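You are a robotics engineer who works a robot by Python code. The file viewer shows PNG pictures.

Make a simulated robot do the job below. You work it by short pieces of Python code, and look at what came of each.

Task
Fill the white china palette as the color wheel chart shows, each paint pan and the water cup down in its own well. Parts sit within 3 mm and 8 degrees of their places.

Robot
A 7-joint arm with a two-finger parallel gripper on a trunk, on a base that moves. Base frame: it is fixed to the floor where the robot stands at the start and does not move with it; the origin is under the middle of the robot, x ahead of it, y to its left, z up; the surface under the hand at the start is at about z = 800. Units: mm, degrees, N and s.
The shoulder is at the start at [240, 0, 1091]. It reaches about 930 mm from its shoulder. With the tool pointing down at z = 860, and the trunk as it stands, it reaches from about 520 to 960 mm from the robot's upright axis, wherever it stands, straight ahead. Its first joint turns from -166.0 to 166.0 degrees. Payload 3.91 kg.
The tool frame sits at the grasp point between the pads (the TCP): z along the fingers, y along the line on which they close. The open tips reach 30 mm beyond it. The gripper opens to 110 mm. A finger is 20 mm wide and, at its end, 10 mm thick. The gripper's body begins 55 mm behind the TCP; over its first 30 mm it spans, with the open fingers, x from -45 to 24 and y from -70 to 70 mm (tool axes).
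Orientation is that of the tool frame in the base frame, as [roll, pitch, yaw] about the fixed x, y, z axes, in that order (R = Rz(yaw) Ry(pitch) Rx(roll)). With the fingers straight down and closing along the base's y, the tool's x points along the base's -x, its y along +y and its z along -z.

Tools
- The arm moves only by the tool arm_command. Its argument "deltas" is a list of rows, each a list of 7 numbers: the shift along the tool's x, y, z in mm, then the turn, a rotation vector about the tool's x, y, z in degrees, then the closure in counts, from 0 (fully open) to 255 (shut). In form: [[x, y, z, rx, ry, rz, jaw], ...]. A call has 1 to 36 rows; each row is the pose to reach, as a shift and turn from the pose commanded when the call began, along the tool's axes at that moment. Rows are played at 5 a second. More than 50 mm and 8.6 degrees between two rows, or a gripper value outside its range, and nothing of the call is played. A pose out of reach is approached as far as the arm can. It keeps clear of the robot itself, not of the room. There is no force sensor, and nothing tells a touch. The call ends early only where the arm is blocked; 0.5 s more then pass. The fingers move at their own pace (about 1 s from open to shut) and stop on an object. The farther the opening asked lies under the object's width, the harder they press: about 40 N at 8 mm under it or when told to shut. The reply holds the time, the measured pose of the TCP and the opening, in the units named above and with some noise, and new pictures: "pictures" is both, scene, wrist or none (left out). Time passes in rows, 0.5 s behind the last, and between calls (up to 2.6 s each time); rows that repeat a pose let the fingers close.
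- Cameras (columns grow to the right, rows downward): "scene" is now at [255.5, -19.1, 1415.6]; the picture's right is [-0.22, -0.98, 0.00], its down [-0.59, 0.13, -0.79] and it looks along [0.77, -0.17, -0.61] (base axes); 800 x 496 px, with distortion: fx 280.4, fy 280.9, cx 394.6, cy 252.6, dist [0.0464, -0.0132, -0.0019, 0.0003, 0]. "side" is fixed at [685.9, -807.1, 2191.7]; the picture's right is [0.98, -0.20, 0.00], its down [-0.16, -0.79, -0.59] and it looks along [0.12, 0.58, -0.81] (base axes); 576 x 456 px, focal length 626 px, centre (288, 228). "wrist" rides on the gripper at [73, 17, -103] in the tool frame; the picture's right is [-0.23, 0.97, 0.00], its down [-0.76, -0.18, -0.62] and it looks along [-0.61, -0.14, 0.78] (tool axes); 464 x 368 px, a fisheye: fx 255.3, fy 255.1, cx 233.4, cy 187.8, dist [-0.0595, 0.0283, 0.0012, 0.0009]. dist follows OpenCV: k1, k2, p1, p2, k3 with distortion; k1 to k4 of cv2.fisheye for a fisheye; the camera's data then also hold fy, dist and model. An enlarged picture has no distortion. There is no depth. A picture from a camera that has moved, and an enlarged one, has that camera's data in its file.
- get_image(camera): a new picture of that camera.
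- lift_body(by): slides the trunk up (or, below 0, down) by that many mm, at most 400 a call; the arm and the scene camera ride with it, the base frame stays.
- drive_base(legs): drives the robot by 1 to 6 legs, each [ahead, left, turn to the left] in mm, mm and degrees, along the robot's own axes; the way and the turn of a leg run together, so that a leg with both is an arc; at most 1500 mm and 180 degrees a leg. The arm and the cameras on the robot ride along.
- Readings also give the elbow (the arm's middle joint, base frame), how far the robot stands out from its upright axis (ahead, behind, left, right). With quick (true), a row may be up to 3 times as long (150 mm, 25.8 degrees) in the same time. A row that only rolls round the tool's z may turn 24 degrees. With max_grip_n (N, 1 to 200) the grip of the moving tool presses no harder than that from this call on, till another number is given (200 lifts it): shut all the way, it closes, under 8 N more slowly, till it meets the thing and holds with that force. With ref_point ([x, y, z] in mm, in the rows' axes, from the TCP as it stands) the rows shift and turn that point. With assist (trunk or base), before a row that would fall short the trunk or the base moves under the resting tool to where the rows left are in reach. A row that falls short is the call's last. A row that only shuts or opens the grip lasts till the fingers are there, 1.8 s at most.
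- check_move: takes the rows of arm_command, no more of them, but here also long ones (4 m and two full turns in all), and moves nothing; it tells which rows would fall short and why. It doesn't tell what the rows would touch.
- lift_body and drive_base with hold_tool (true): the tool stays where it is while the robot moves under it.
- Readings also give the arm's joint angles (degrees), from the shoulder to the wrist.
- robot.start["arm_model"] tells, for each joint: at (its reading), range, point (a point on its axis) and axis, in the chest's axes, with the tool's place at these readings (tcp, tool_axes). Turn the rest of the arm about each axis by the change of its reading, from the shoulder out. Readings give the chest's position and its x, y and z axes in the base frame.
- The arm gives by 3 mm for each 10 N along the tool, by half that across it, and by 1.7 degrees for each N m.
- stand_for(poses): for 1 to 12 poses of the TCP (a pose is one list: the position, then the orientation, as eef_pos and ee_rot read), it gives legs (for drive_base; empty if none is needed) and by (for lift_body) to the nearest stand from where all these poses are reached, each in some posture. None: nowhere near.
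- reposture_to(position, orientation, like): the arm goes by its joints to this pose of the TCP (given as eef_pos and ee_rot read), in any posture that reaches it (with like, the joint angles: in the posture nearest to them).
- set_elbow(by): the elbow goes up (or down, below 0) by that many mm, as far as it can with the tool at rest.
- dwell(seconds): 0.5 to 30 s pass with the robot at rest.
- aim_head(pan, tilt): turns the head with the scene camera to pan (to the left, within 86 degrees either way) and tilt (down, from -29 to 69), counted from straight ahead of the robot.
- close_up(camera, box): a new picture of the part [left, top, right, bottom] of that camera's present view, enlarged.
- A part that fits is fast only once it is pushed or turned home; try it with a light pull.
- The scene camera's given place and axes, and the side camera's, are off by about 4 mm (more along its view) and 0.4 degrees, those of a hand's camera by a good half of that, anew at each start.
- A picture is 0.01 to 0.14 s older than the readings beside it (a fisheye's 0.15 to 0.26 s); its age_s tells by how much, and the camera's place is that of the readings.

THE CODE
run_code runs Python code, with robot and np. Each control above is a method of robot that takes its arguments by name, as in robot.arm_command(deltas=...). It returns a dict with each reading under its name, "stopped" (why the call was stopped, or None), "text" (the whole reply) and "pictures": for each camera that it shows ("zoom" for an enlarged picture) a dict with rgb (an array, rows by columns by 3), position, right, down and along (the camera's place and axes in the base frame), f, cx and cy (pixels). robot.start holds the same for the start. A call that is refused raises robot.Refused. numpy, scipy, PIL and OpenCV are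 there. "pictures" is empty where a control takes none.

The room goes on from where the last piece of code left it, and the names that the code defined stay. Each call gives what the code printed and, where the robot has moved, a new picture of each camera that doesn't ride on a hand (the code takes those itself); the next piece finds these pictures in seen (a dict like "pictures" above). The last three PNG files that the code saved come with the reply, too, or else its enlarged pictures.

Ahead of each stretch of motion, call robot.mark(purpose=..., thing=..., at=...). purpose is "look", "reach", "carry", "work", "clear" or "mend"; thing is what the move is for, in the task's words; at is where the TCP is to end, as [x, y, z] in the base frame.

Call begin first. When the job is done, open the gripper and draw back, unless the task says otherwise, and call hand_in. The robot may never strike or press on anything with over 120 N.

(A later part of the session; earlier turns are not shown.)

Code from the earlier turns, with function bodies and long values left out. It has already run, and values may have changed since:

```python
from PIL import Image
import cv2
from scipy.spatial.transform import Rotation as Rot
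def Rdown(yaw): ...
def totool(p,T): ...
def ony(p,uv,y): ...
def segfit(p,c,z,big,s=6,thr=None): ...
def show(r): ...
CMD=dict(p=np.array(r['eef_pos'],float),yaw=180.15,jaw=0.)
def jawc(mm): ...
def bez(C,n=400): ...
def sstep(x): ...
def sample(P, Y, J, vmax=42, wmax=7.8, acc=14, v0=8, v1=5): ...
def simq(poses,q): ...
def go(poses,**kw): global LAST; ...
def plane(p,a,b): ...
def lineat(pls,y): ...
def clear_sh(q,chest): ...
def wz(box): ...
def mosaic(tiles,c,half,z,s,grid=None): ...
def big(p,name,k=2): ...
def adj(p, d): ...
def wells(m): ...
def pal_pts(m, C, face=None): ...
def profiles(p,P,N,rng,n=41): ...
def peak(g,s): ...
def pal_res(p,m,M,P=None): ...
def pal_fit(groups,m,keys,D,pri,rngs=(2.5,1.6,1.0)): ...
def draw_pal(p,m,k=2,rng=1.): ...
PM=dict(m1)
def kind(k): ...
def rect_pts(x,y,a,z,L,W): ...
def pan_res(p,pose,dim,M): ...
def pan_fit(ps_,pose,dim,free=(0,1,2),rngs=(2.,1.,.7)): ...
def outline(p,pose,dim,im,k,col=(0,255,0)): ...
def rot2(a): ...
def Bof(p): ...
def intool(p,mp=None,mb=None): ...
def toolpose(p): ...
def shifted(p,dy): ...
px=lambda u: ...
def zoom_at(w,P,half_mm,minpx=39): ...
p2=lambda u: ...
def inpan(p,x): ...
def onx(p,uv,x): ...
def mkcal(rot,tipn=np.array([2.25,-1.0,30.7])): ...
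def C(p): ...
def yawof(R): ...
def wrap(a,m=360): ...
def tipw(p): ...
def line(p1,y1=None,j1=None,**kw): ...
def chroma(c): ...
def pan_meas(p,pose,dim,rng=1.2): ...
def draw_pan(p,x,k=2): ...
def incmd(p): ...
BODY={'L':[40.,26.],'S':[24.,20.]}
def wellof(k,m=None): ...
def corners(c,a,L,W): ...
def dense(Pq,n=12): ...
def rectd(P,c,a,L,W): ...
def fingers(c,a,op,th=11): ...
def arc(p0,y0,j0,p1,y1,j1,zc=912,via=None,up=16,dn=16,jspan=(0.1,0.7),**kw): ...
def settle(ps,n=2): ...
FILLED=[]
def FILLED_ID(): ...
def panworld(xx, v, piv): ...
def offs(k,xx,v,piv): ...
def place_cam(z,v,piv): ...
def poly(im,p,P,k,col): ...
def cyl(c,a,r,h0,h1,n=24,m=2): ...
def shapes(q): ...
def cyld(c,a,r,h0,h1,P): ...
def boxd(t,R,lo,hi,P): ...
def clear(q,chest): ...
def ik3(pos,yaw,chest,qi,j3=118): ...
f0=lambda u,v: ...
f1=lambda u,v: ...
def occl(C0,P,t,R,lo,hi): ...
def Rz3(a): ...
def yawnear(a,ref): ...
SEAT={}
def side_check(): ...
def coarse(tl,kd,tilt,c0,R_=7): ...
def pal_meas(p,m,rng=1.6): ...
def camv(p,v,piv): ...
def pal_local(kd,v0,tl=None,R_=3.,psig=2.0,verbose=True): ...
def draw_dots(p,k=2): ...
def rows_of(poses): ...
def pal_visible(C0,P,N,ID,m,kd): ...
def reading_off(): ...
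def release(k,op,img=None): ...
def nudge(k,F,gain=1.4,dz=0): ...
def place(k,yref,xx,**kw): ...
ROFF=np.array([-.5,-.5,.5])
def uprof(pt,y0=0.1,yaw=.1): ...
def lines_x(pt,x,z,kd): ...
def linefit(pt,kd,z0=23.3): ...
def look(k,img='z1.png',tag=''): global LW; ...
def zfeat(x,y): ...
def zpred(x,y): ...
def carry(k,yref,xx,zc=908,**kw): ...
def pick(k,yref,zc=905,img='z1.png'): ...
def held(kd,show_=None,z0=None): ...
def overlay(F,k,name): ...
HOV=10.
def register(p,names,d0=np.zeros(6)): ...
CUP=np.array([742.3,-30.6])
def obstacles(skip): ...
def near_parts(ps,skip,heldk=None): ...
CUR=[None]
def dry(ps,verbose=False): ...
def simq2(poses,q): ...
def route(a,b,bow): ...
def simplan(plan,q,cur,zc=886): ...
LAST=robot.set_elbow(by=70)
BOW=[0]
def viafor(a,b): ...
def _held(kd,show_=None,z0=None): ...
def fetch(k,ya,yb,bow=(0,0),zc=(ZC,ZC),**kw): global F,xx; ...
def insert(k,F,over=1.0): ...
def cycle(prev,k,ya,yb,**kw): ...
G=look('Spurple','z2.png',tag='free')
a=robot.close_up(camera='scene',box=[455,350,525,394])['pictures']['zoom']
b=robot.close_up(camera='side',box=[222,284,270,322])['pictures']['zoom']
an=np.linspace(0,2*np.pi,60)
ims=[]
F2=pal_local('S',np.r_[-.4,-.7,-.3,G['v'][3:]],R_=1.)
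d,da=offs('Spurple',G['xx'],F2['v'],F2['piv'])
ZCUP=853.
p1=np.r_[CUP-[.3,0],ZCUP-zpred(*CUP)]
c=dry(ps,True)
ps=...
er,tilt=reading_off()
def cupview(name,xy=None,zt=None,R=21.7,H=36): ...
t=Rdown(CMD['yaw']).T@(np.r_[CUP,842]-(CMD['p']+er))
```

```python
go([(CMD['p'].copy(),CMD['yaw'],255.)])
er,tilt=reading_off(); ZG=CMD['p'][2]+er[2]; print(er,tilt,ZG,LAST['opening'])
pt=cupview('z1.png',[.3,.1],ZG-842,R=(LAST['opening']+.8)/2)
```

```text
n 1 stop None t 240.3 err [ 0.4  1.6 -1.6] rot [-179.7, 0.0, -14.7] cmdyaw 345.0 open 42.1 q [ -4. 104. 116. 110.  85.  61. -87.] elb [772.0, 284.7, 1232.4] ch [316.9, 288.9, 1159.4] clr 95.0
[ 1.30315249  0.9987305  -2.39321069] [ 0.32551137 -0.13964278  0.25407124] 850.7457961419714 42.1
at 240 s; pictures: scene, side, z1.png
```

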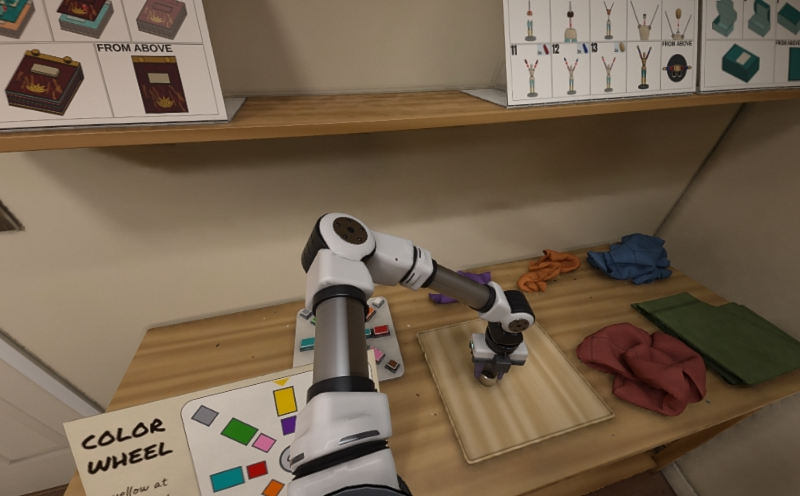

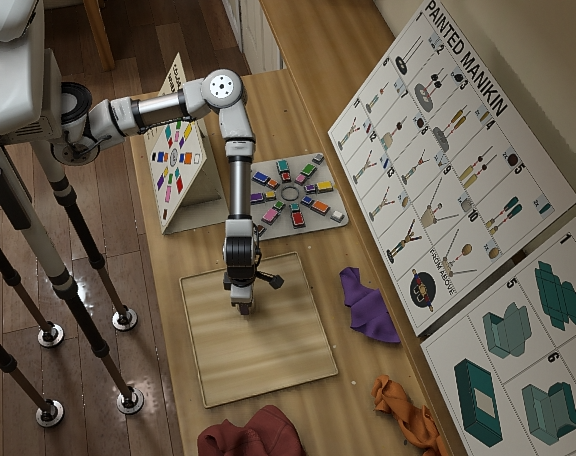

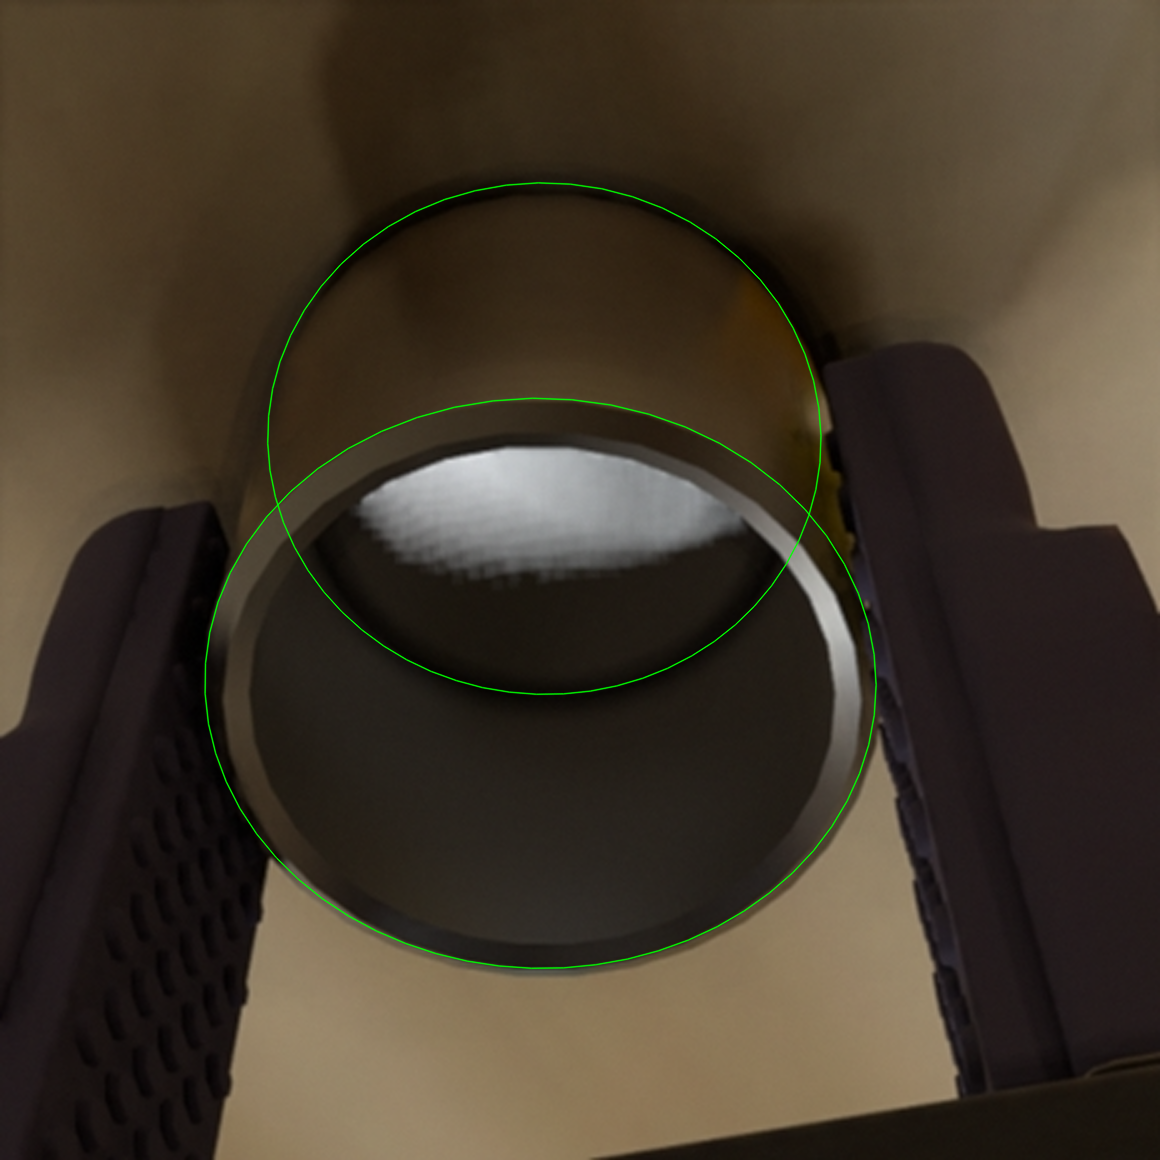

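```python
CUPZ=(8.7,44.7); CX=np.array([-.1,.1]); c=np.array([PM['x'],PM['y']]); y1=345.
p1=np.r_[c,PM['zf']+HOV]-Rdown(y1)@[CX[0],CX[1],CUPZ[1]]-[0,.2,zpred(*c)+.6]
ps=settle(arc(CMD['p'],CMD['yaw'],255,p1,y1,255,zc=908,via=viafor(CMD['p'],p1),up=16,dn=26,v0=6,v1=2.,vmax=38))
print(near_parts(ps,['cup'],'cup'))
assert dry(ps,True)>=22
robot.mark(purpose='carry',thing='water cup',at=[float(a) for a in p1-[0,0,HOV]])
go(ps)
def cuplook(name,v0=None,R_=3.):
    er,tilt=reading_off(); F=pal_local('cup',np.r_[er+ROFF,tilt] if v0 is None else v0,R_=R_); v,piv=F['v'],F['piv']
    R=Rot.from_rotvec(np.radians(v[3:])).as_matrix(); P=piv+v[:3]+R@(CMD['p']+Rdown(CMD['yaw'])@[CX[0],CX[1],CUPZ[1]]-piv)
    F['d']=np.r_[c,PM['zf']]-P; F['er']=er; print('to go',F['d'].round(2),'readings',er.round(2),tilt.round(2))
    z=wz([160,65,310,215]); pt=C(intool(z)); pw=camv(incmd(z),v,piv); im=cv2.resize(pt['rgb'],None,fx=2.5,fy=2.5,interpolation=cv2.INTER_CUBIC); F['raw']=im.copy(); F['pt']=pt; F['pw']=pw
    for zz in CUPZ: poly(im,pt,np.c_[CX[0]+21.5*np.cos(an),CX[1]+21.5*np.sin(an),np.full(60,zz)],2.5,(255,0,255))
    for r,zz,col in ((26.6,0,(255,255,0)),(26.6,5.45,(0,255,0))): poly(im,pw,np.c_[c[0]+r*np.cos(an),c[1]+r*np.sin(an),np.full(60,PM['zf']+zz)],2.5,col)
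    for nm,i,cc,th,L,W in wells(PM):
        for zz,col in ((0,(255,255,0)),(5.45,(0,255,0))):
            e=corners(cc,th,L,W); poly(im,pw,np.c_[e,np.full(len(e),PM['zf']+zz)],2.5,col)
    Image.fromarray(F['raw']).save('z2.png'); Image.fromarray(im).save(name); return F
F=cuplook('z1.png')
```

```text
(np.float64(15.8), array([927., 303., 868.]))
[742. -31. 866.] 345 [ -5. 105. 115. 111.  84.  62. -86.] [106. 103. 100. 120. 178. 226. 229. 192. 253. 249.]
[746. -23. 890.] 345 [ -7. 107. 113. 113.  81.  63. -85.] [119. 113. 108. 127. 172. 219. 221. 183. 244. 239.]
[762.   6. 904.] 345 [-13. 109. 111. 114.  80.  63. -81.] [128. 121. 108. 124. 151. 195. 196. 157. 218. 217.]
[780.  38. 908.] 345 [-18. 110. 111. 115.  80.  63. -76.] [132. 126. 109. 117. 128. 170. 171. 133. 192. 198.]
[798.  71. 908.] 345 [-23. 110. 111. 116.  79.  63. -72.] [132. 130. 112. 111. 111. 146. 149. 116. 170. 185.]
[816. 104. 908.] 345 [-27. 110. 112. 116.  79.  62. -67.] [131. 133. 114. 108. 100. 128. 132. 109. 154. 178.]
[834. 136. 908.] 345 [-32. 111. 112. 115.  79.  62. -61.] [130. 136. 116. 110.  98. 117. 123. 113. 144. 179.]
[852. 169. 908.] 345 [-36. 110. 112. 113.  78.  63. -56.] [128. 139. 116. 117. 104. 114. 121. 122. 143. 181.]
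[870. 201. 908.] 345 [-39. 110. 112. 111.  78.  63. -50.] [125. 141. 116. 127. 115. 121. 128. 130. 149. 175.]
[888. 234. 908.] 345 [-42. 110. 113. 109.  77.  63. -44.] [121. 141. 116. 132. 127. 135. 142. 139. 163. 178.]
[906. 266. 906.] 345 [-45. 109. 113. 106.  76.  64. -39.] [116. 140. 116. 134. 138. 154. 162. 148. 183. 186.]
[921. 293. 900.] 345 [-46. 108. 114. 102.  76.  64. -34.] [108. 137. 113. 131. 148. 168. 178. 161. 200. 191.]
[927. 303. 884.] 345 [-46. 106. 115. 101.  77.  63. -33.] [ 97. 128. 104. 124. 149. 173. 184. 172. 209. 189.]
[927. 303. 869.] 345 [-46. 105. 116. 100.  79.  62. -33.] [ 89. 121.  97. 118. 148. 173. 184. 178. 212. 187.]
[927. 303. 863.] 345 [-45. 104. 117. 100.  79.  62. -33.] [ 85. 117.  94. 116. 147. 173. 185. 176. 214. 186.]
[927. 303. 863.] 345 [-45. 104. 117. 100.  79.  62. -33.] [ 85. 117.  94. 116. 147. 173. 185. 176. 214. 186.]
[927. 303. 863.] 345 [-45. 104. 117. 100.  79.  62. -33.] [ 85. 117.  94. 116. 147. 173. 185. 176. 214. 186.]
dry: n 17 chart 85.0 shelf 99 qend [-45. 104. 117. 100.  79.  62. -33.] every row is in reach
  parts (np.float64(15.8), array([927., 303., 868.]))
n 17 stop None t 243.8 err [2.9 1.7 2.6] rot [-179.7, -0.2, -14.8] cmdyaw 345.0 open 42.1 q [-46. 102. 114. 100.  81.  64. -34.] elb [684.6, 526.6, 1221.6] ch [316.9, 290.7, 1157.0] clr 76.0
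  palette: hand off [ 2.29  0.16  2.53  0.2  -0.29  0.1 ] n 185 score 0.45 base 0.27 2nd 0.7
to go [ -2.32   0.03 -11.63] readings [3.37 1.32 2.04] [ 0.23 -0.29  0.15]
at 244 s; pictures: scene, side, z2.png, z1.png
```

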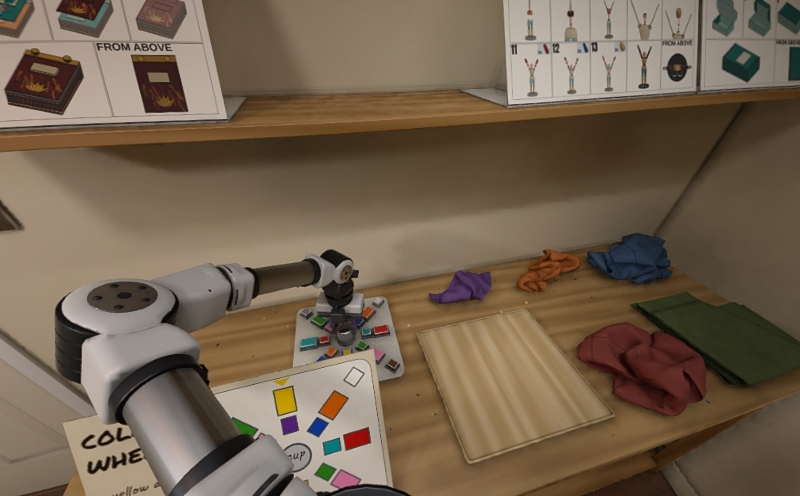

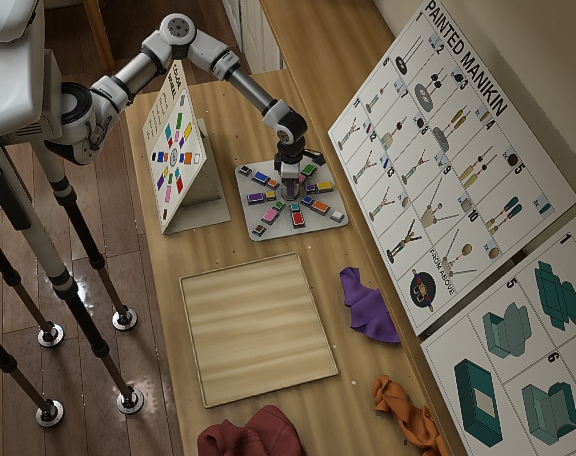

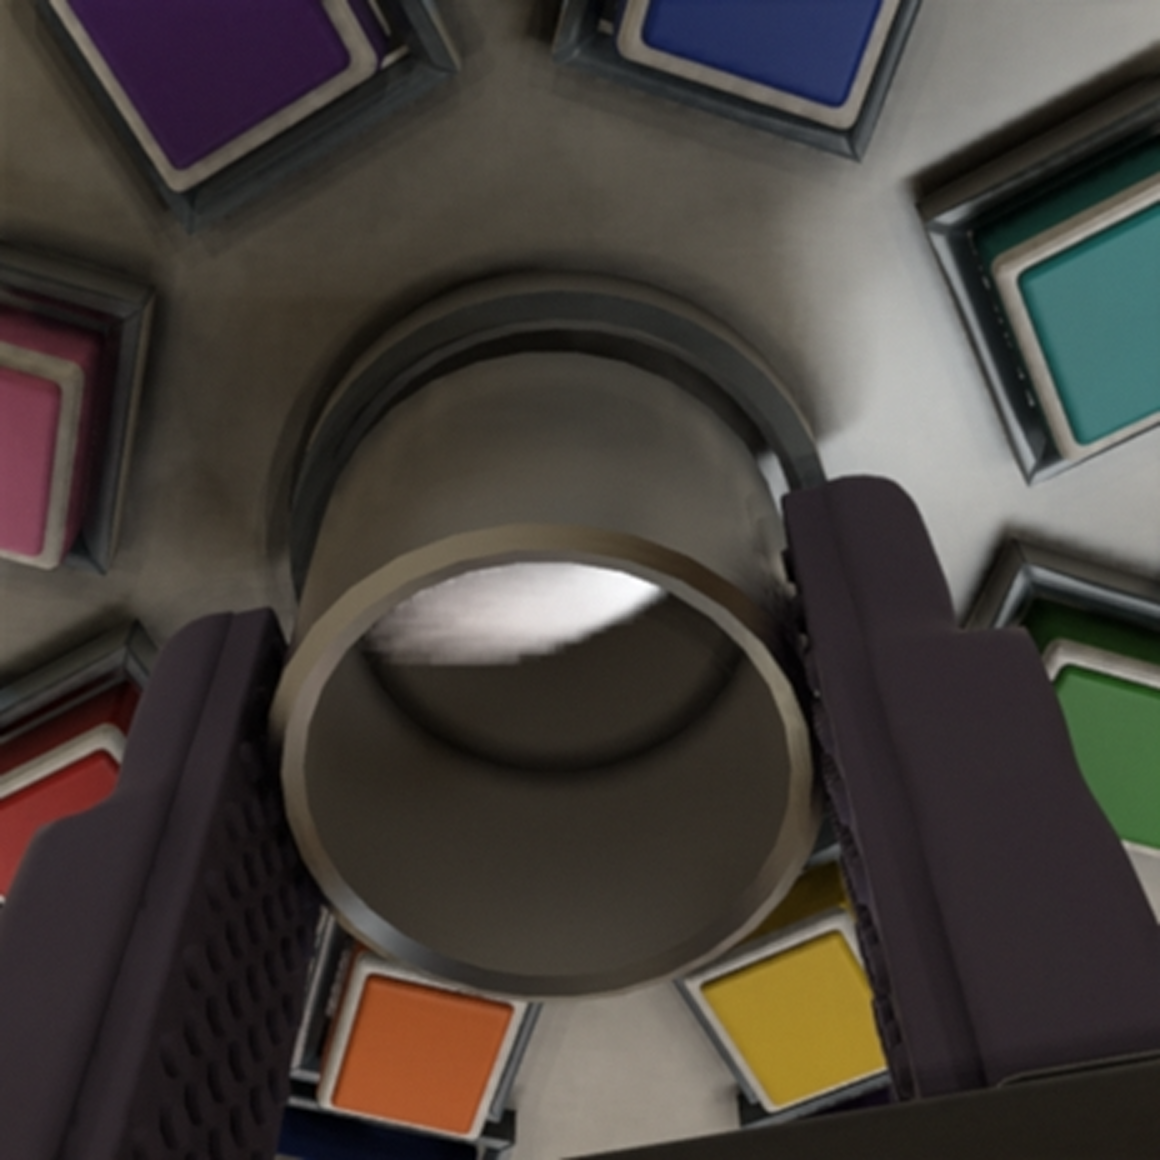

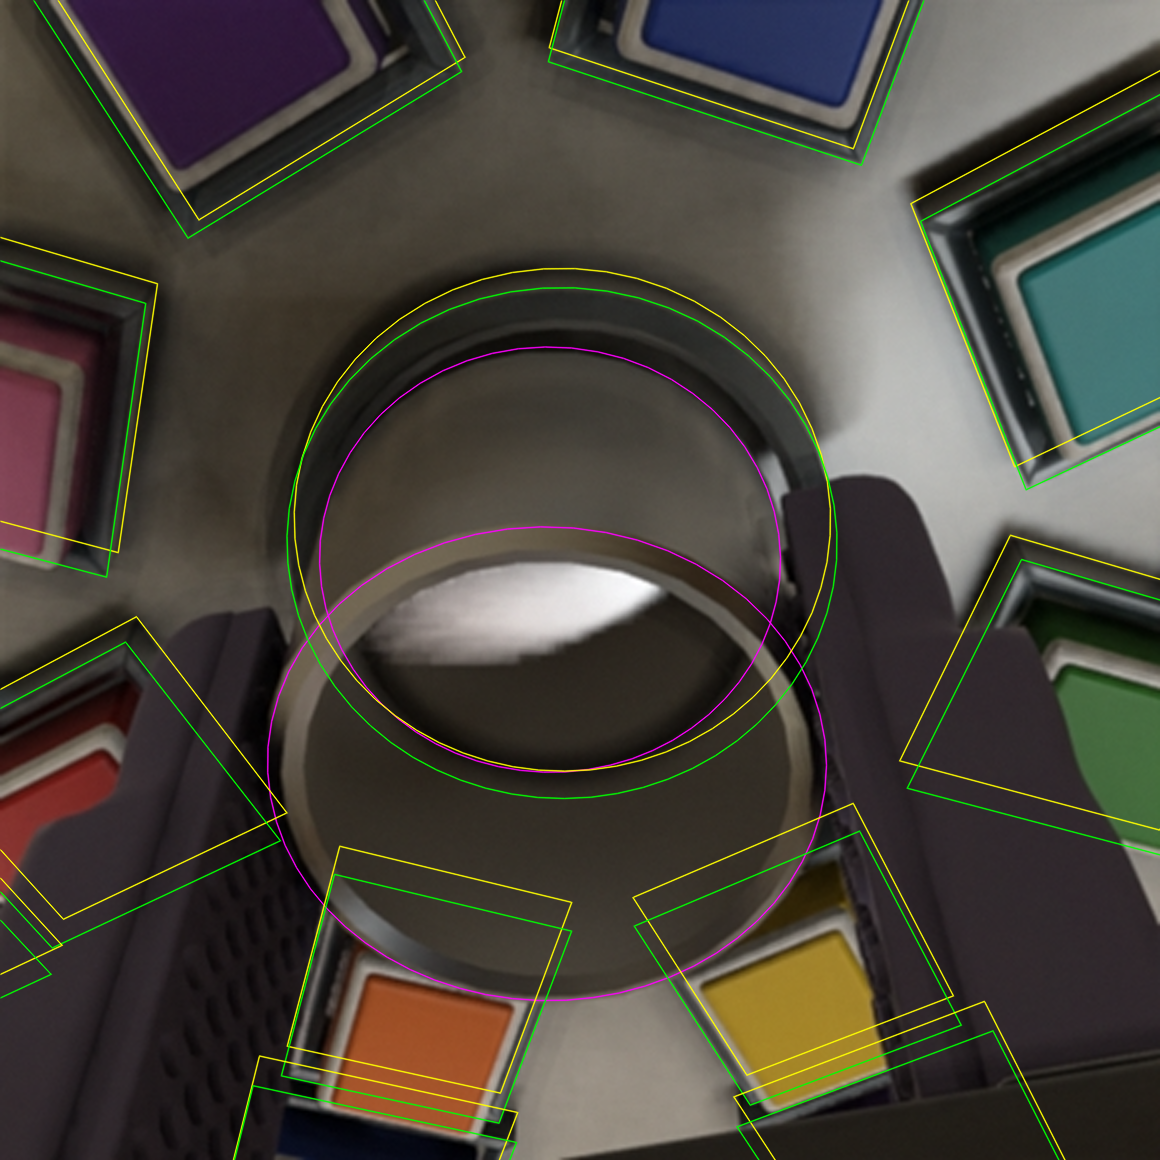

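```python
d=F['d'].copy(); d[:2]+=.3*F['v'][:2]
ps=settle(line(CMD['p']+d-[0,0,.6],CMD['yaw'],vmax=4,acc=3,v0=2.5,v1=2))
go(ps); F=cuplook('z1.png')
```

```text
n 6 stop None t 245.1 err [0.8 1.5 3.3] rot [-179.7, -0.3, -14.8] cmdyaw 345.0 open 42.1 q [-46. 101. 115. 100.  82.  64. -34.] elb [686.7, 523.4, 1216.5] ch [316.5, 290.7, 1157.1] clr 70.0
  palette: hand off [ 1.28  0.21  3.86  0.3  -0.44  0.2 ] n 178 score 0.46 base 0.27 2nd 0.75
to go [ 0.32 -0.11 -0.73] readings [2.07 1.53 3.38] [ 0.21 -0.37  0.2 ]
at 245 s; pictures: scene, side, z2.png, z1.png
```

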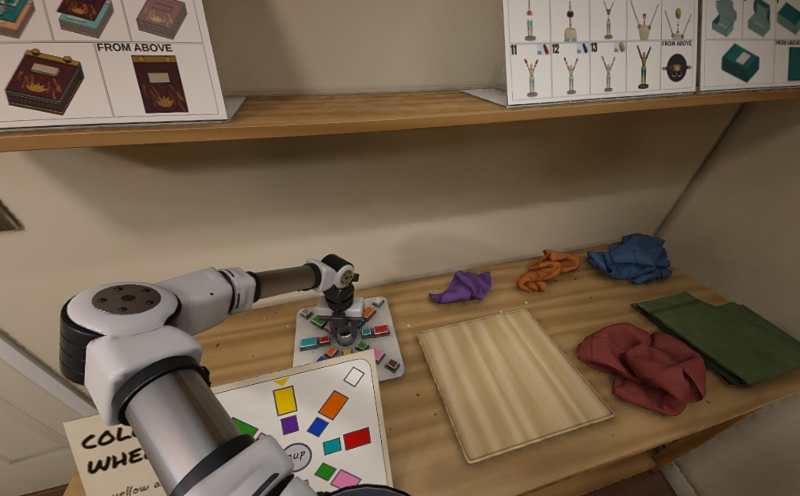

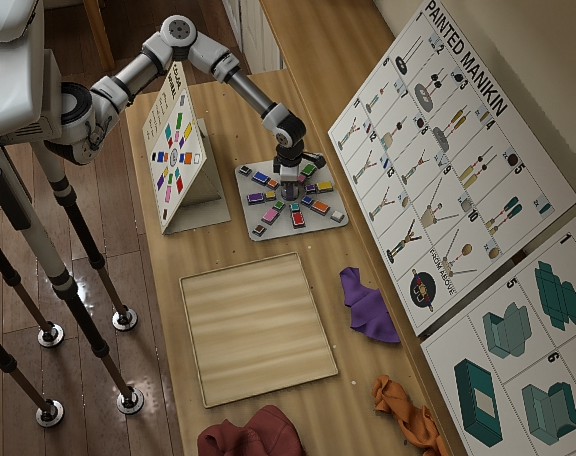

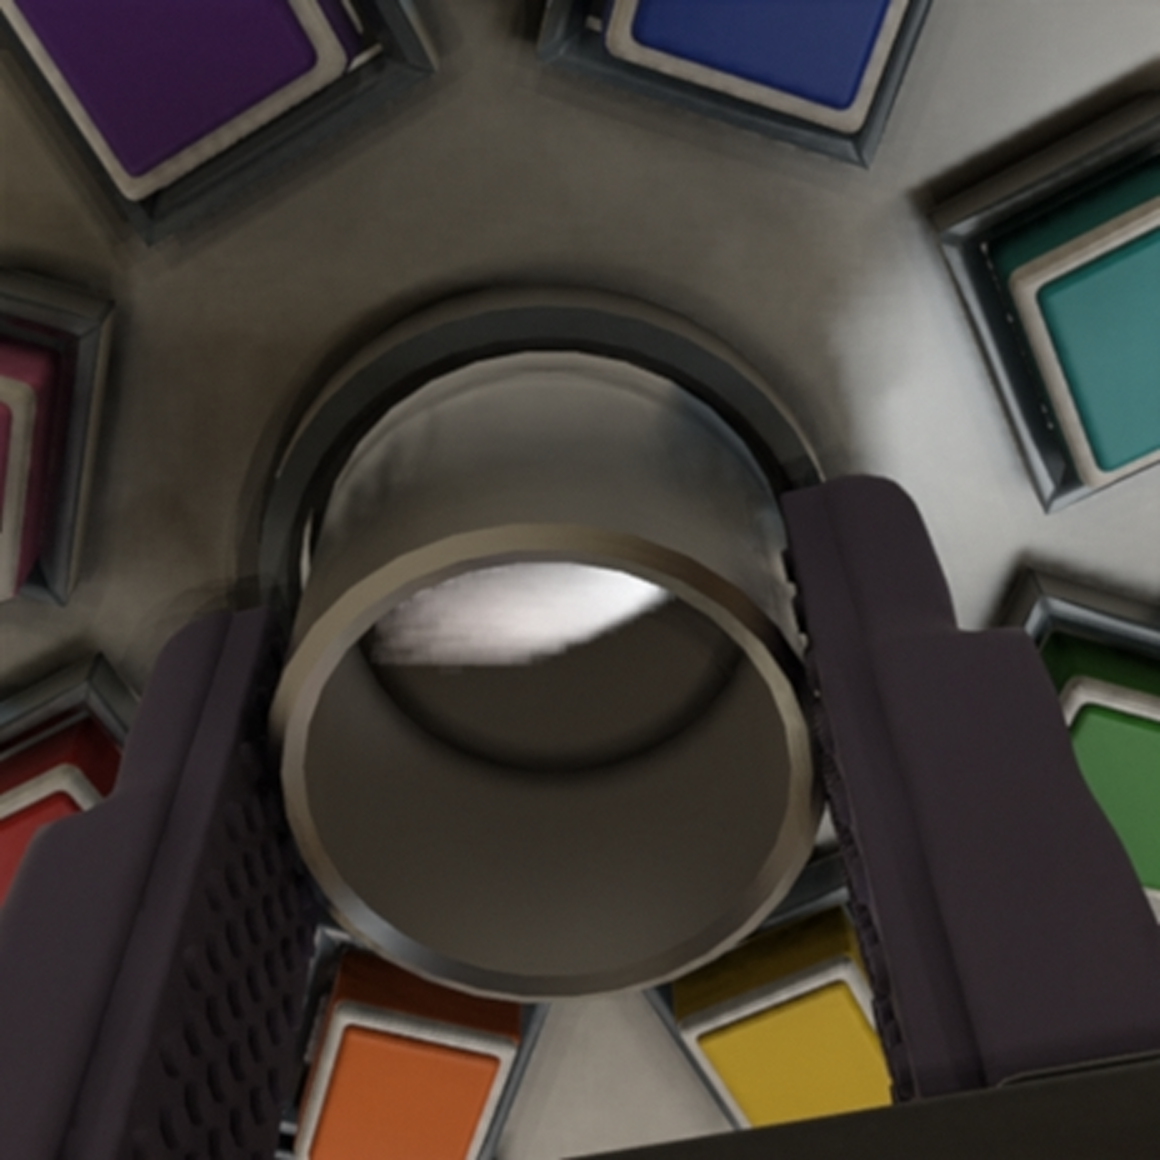

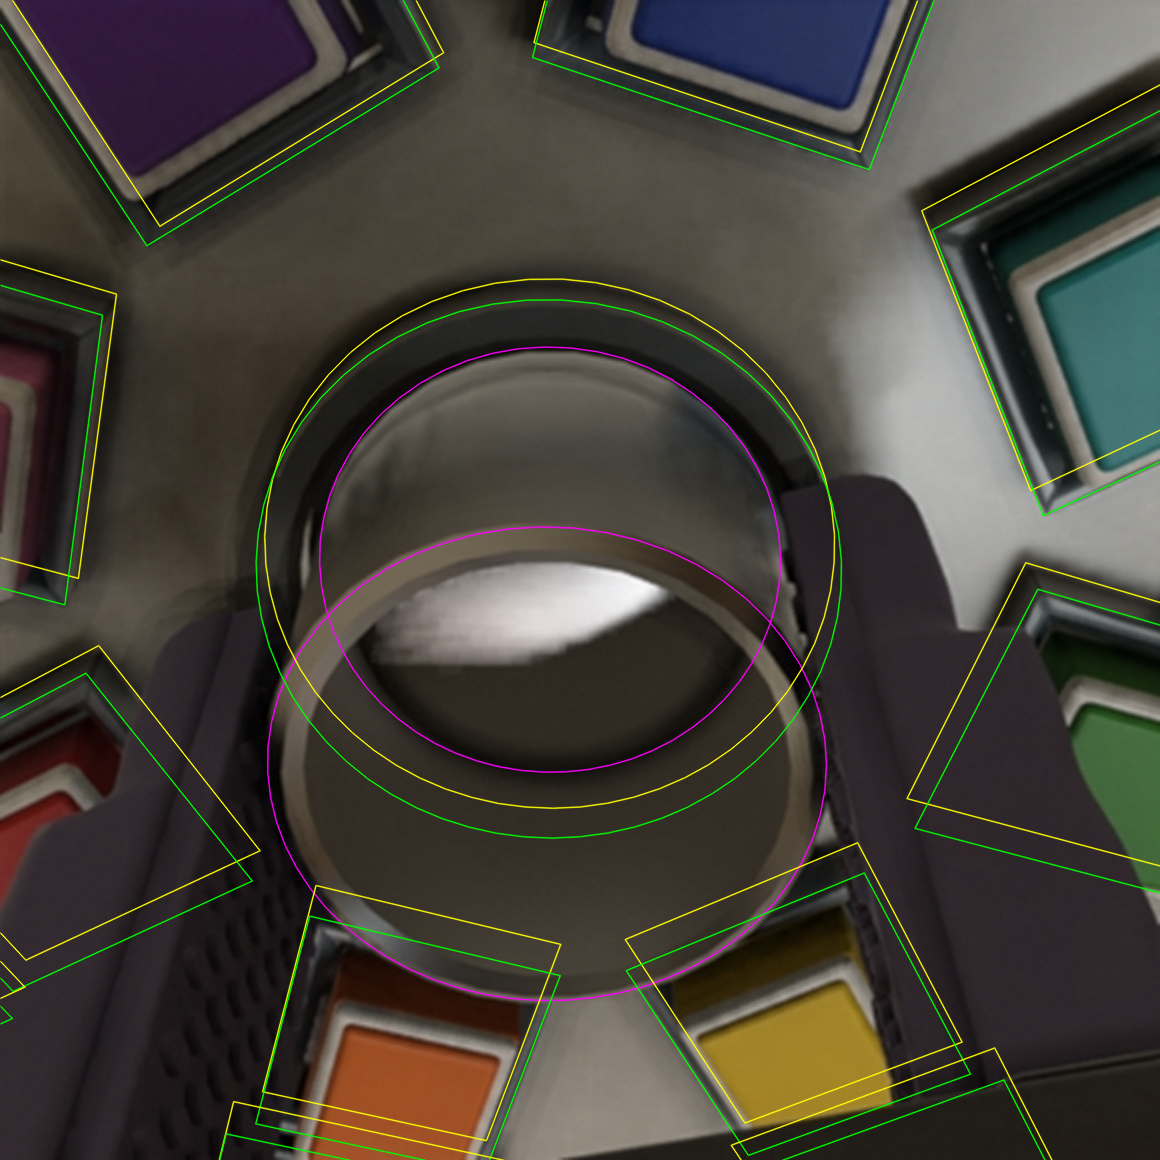

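```python
robot.mark(purpose='clear',thing='water cup',at=[float(a) for a in CMD['p']-[0,0,.6]])
go([(CMD['p']-[0,0,.6],CMD['yaw'],jawc(52))])
FILLED.append('cup')
F=cuplook('z1.png')
pe=np.array([885.,390.,955.])
P=np.vstack([np.linspace(CMD['p'],CMD['p']+[0,0,28],30)[:-1],bez([CMD['p']+[0,0,28],np.r_[CMD['p'][:2],935],pe],100)])
l=np.r_[0,np.cumsum(np.linalg.norm(np.diff(P,axis=0),axis=1))]; u=np.clip((l-35)/(l[-1]-45),0,1)
psb=sample(P,np.full(len(P),CMD['yaw']),CMD['jaw']*(1-u),vmax=30,acc=9,v0=5,v1=4)
print(dry(psb,True)); print([round(j) for *_,j in psb])
```

```text
n 1 stop None t 246.0 err [-0.3  1.8  0.7] rot [-179.7, -0.3, -14.8] cmdyaw 345.0 open 52.2 q [-46. 101. 116. 100.  83.  63. -34.] elb [686.0, 525.4, 1215.3] ch [316.7, 290.7, 1156.9] clr 68.0
  palette: hand off [ 0.66  0.3  -0.2   0.21 -0.38  0.12] n 177 score 0.44 base 0.28 2nd 0.75
to go [ 0.93 -0.19  3.92] readings [0.92 1.51 0.34] [ 0.2  -0.36  0.16]
[925. 303. 859.] 345 [-46. 102. 115. 100.  82.  64. -34.] [ 72. 105.  84. 109. 145. 172. 184. 173. 213. 184.]
[925. 303. 876.] 345 [-47. 103. 114. 101.  80.  65. -34.] [ 82. 114.  92. 115. 146. 172. 183. 174. 209. 186.]
[923. 307. 901.] 345 [-49. 105. 111. 102.  78.  66. -33.] [ 97. 128. 104. 124. 148. 171. 181. 163. 203. 189.]
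[916. 323. 924.] 345 [-52. 108. 109. 104.  76.  68. -31.] [113. 145. 112. 131. 148. 169. 175. 151. 195. 186.]
[907. 342. 938.] 345 [-55. 109. 108. 105.  75.  68. -29.] [125. 159. 115. 133. 145. 165. 167. 141. 187. 178.]
[899. 360. 946.] 345 [-58. 110. 107. 107.  74.  69. -27.] [134. 170. 116. 134. 142. 162. 160. 134. 181. 172.]
[892. 374. 951.] 345 [-61. 111. 107. 108.  74.  69. -26.] [141. 178. 117. 133. 138. 158. 154. 128. 175. 167.]
[888. 384. 954.] 345 [-62. 111. 106. 108.  74.  69. -25.] [146. 184. 117. 133. 136. 156. 150. 124. 172. 165.]
[885. 390. 955.] 345 [-63. 111. 106. 108.  74.  69. -24.] [148. 187. 117. 132. 134. 154. 148. 122. 170. 163.]
dry: n 9 chart 72.0 shelf 123 qend [-63. 111. 106. 108.  74.  69. -24.] every row is in reach
  parts (np.float64(8.0), array([925., 303., 852.]))
72.0
[134, 134, 115, 82, 52, 28, 9, 0, 0]
at 246 s; pictures: scene, side, z2.png, z1.png
```

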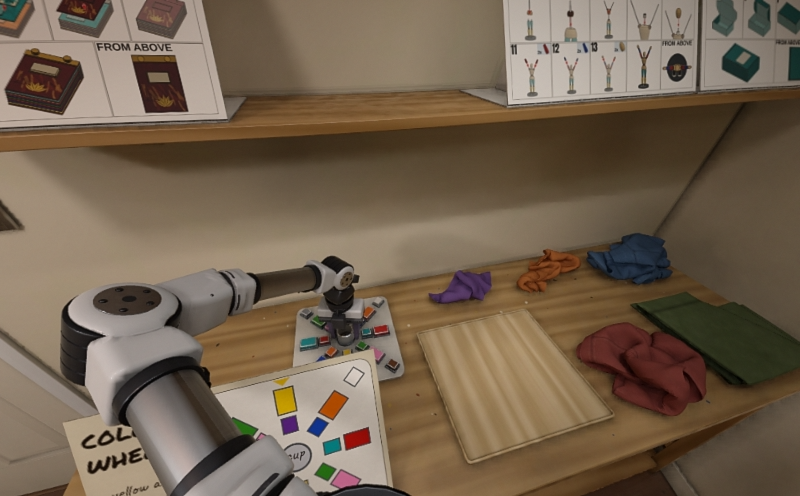

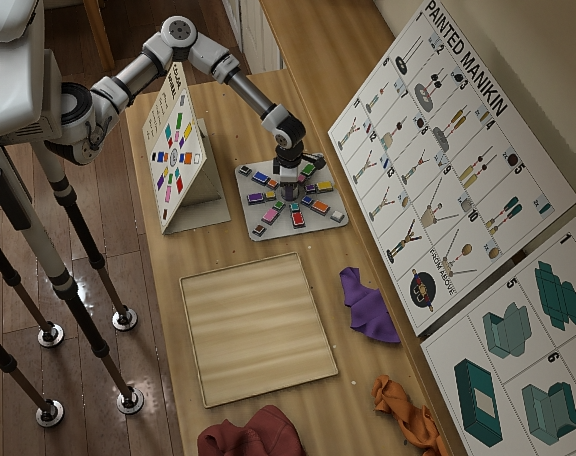

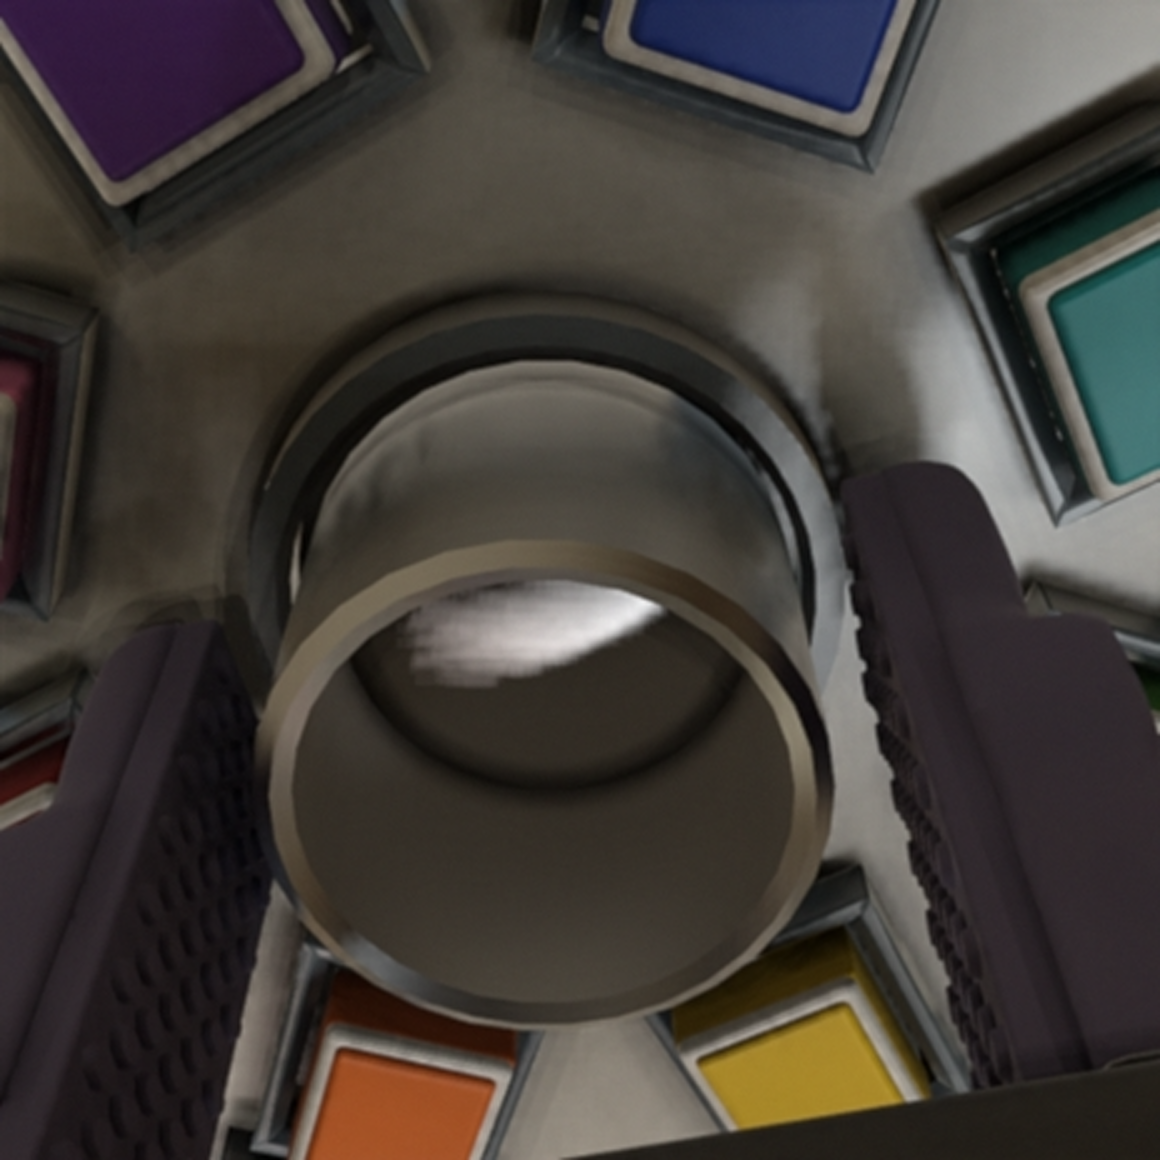

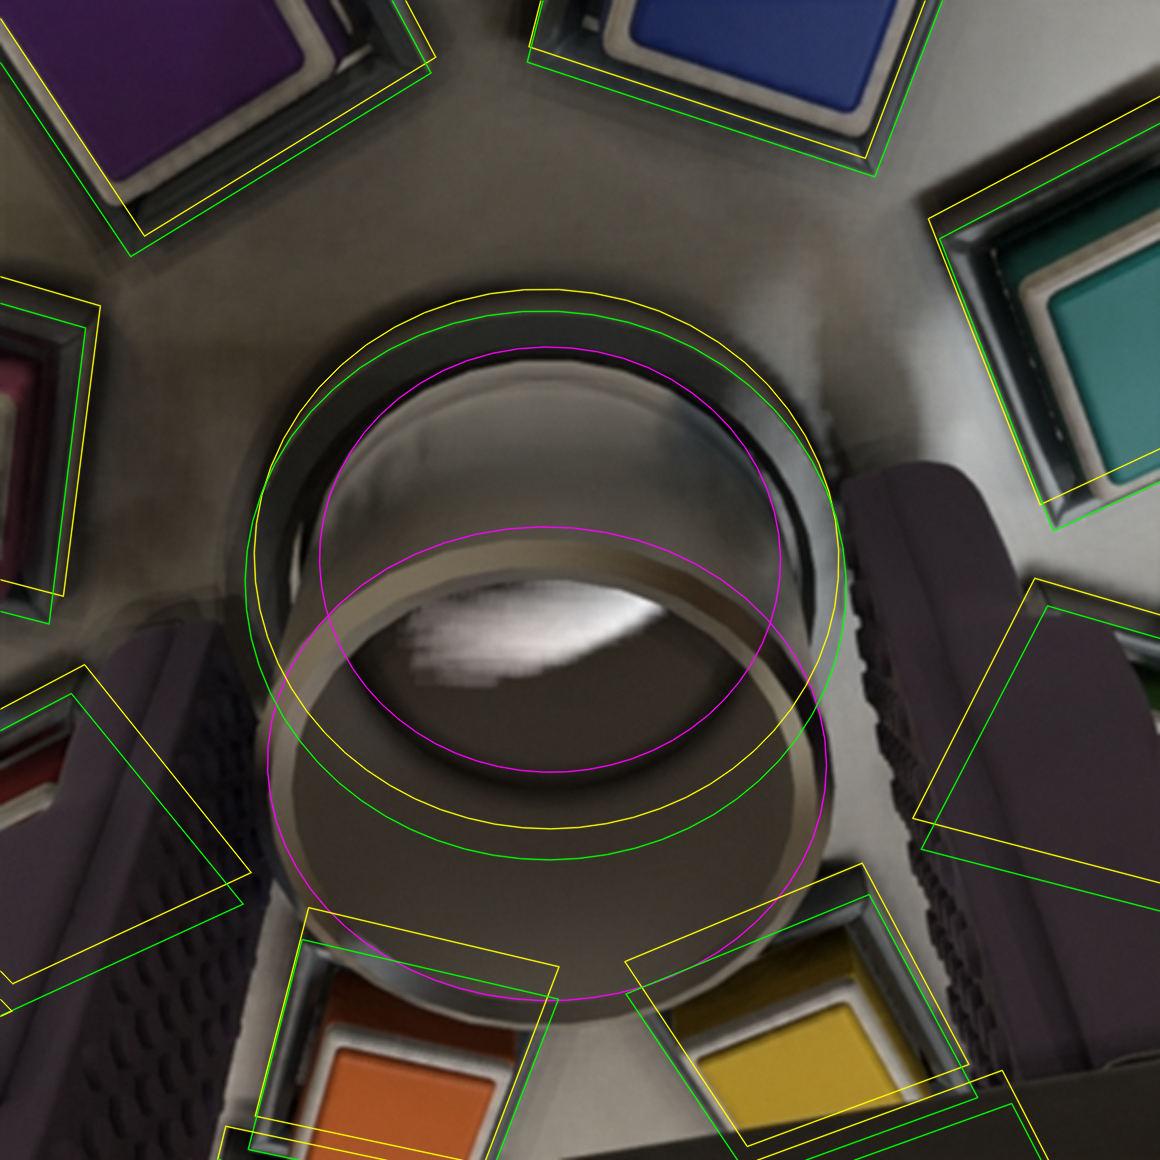

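```python
robot.mark(purpose='clear',thing='water cup',at=[float(a) for a in pe])
go(psb)
zs=robot.close_up(camera='side',box=[228,146,354,246])['pictures']['zoom']
zc_=robot.close_up(camera='scene',box=[280,290,420,388])['pictures']['zoom']
Image.fromarray(cv2.resize(zs['rgb'],None,fx=2,fy=2,interpolation=cv2.INTER_CUBIC)).save('z1.png')
Image.fromarray(cv2.resize(zc_['rgb'],None,fx=1.5,fy=1.5,interpolation=cv2.INTER_CUBIC)).save('z2.png')
w=robot.get_image(camera='wrist')['pictures']['wrist']; Image.fromarray(cv2.resize(w['rgb'],None,fx=2,fy=2,interpolation=cv2.INTER_CUBIC)).save('z3.png')
print(side_check())
```

```text
n 9 stop None t 248.2 err [-0.3  1.4  0. ] rot [-179.7, -0.2, -14.9] cmdyaw 345.0 open 110.1 q [-64. 110. 105. 108.  75.  70. -25.] elb [596.2, 581.7, 1271.9] ch [316.5, 289.4, 1159.5] clr 113.0
n 318 med 0.09617557929551779
[922.37 304.94   0.61]
at 248 s; pictures: scene, side, z1.png, z2.png, z3.png
```

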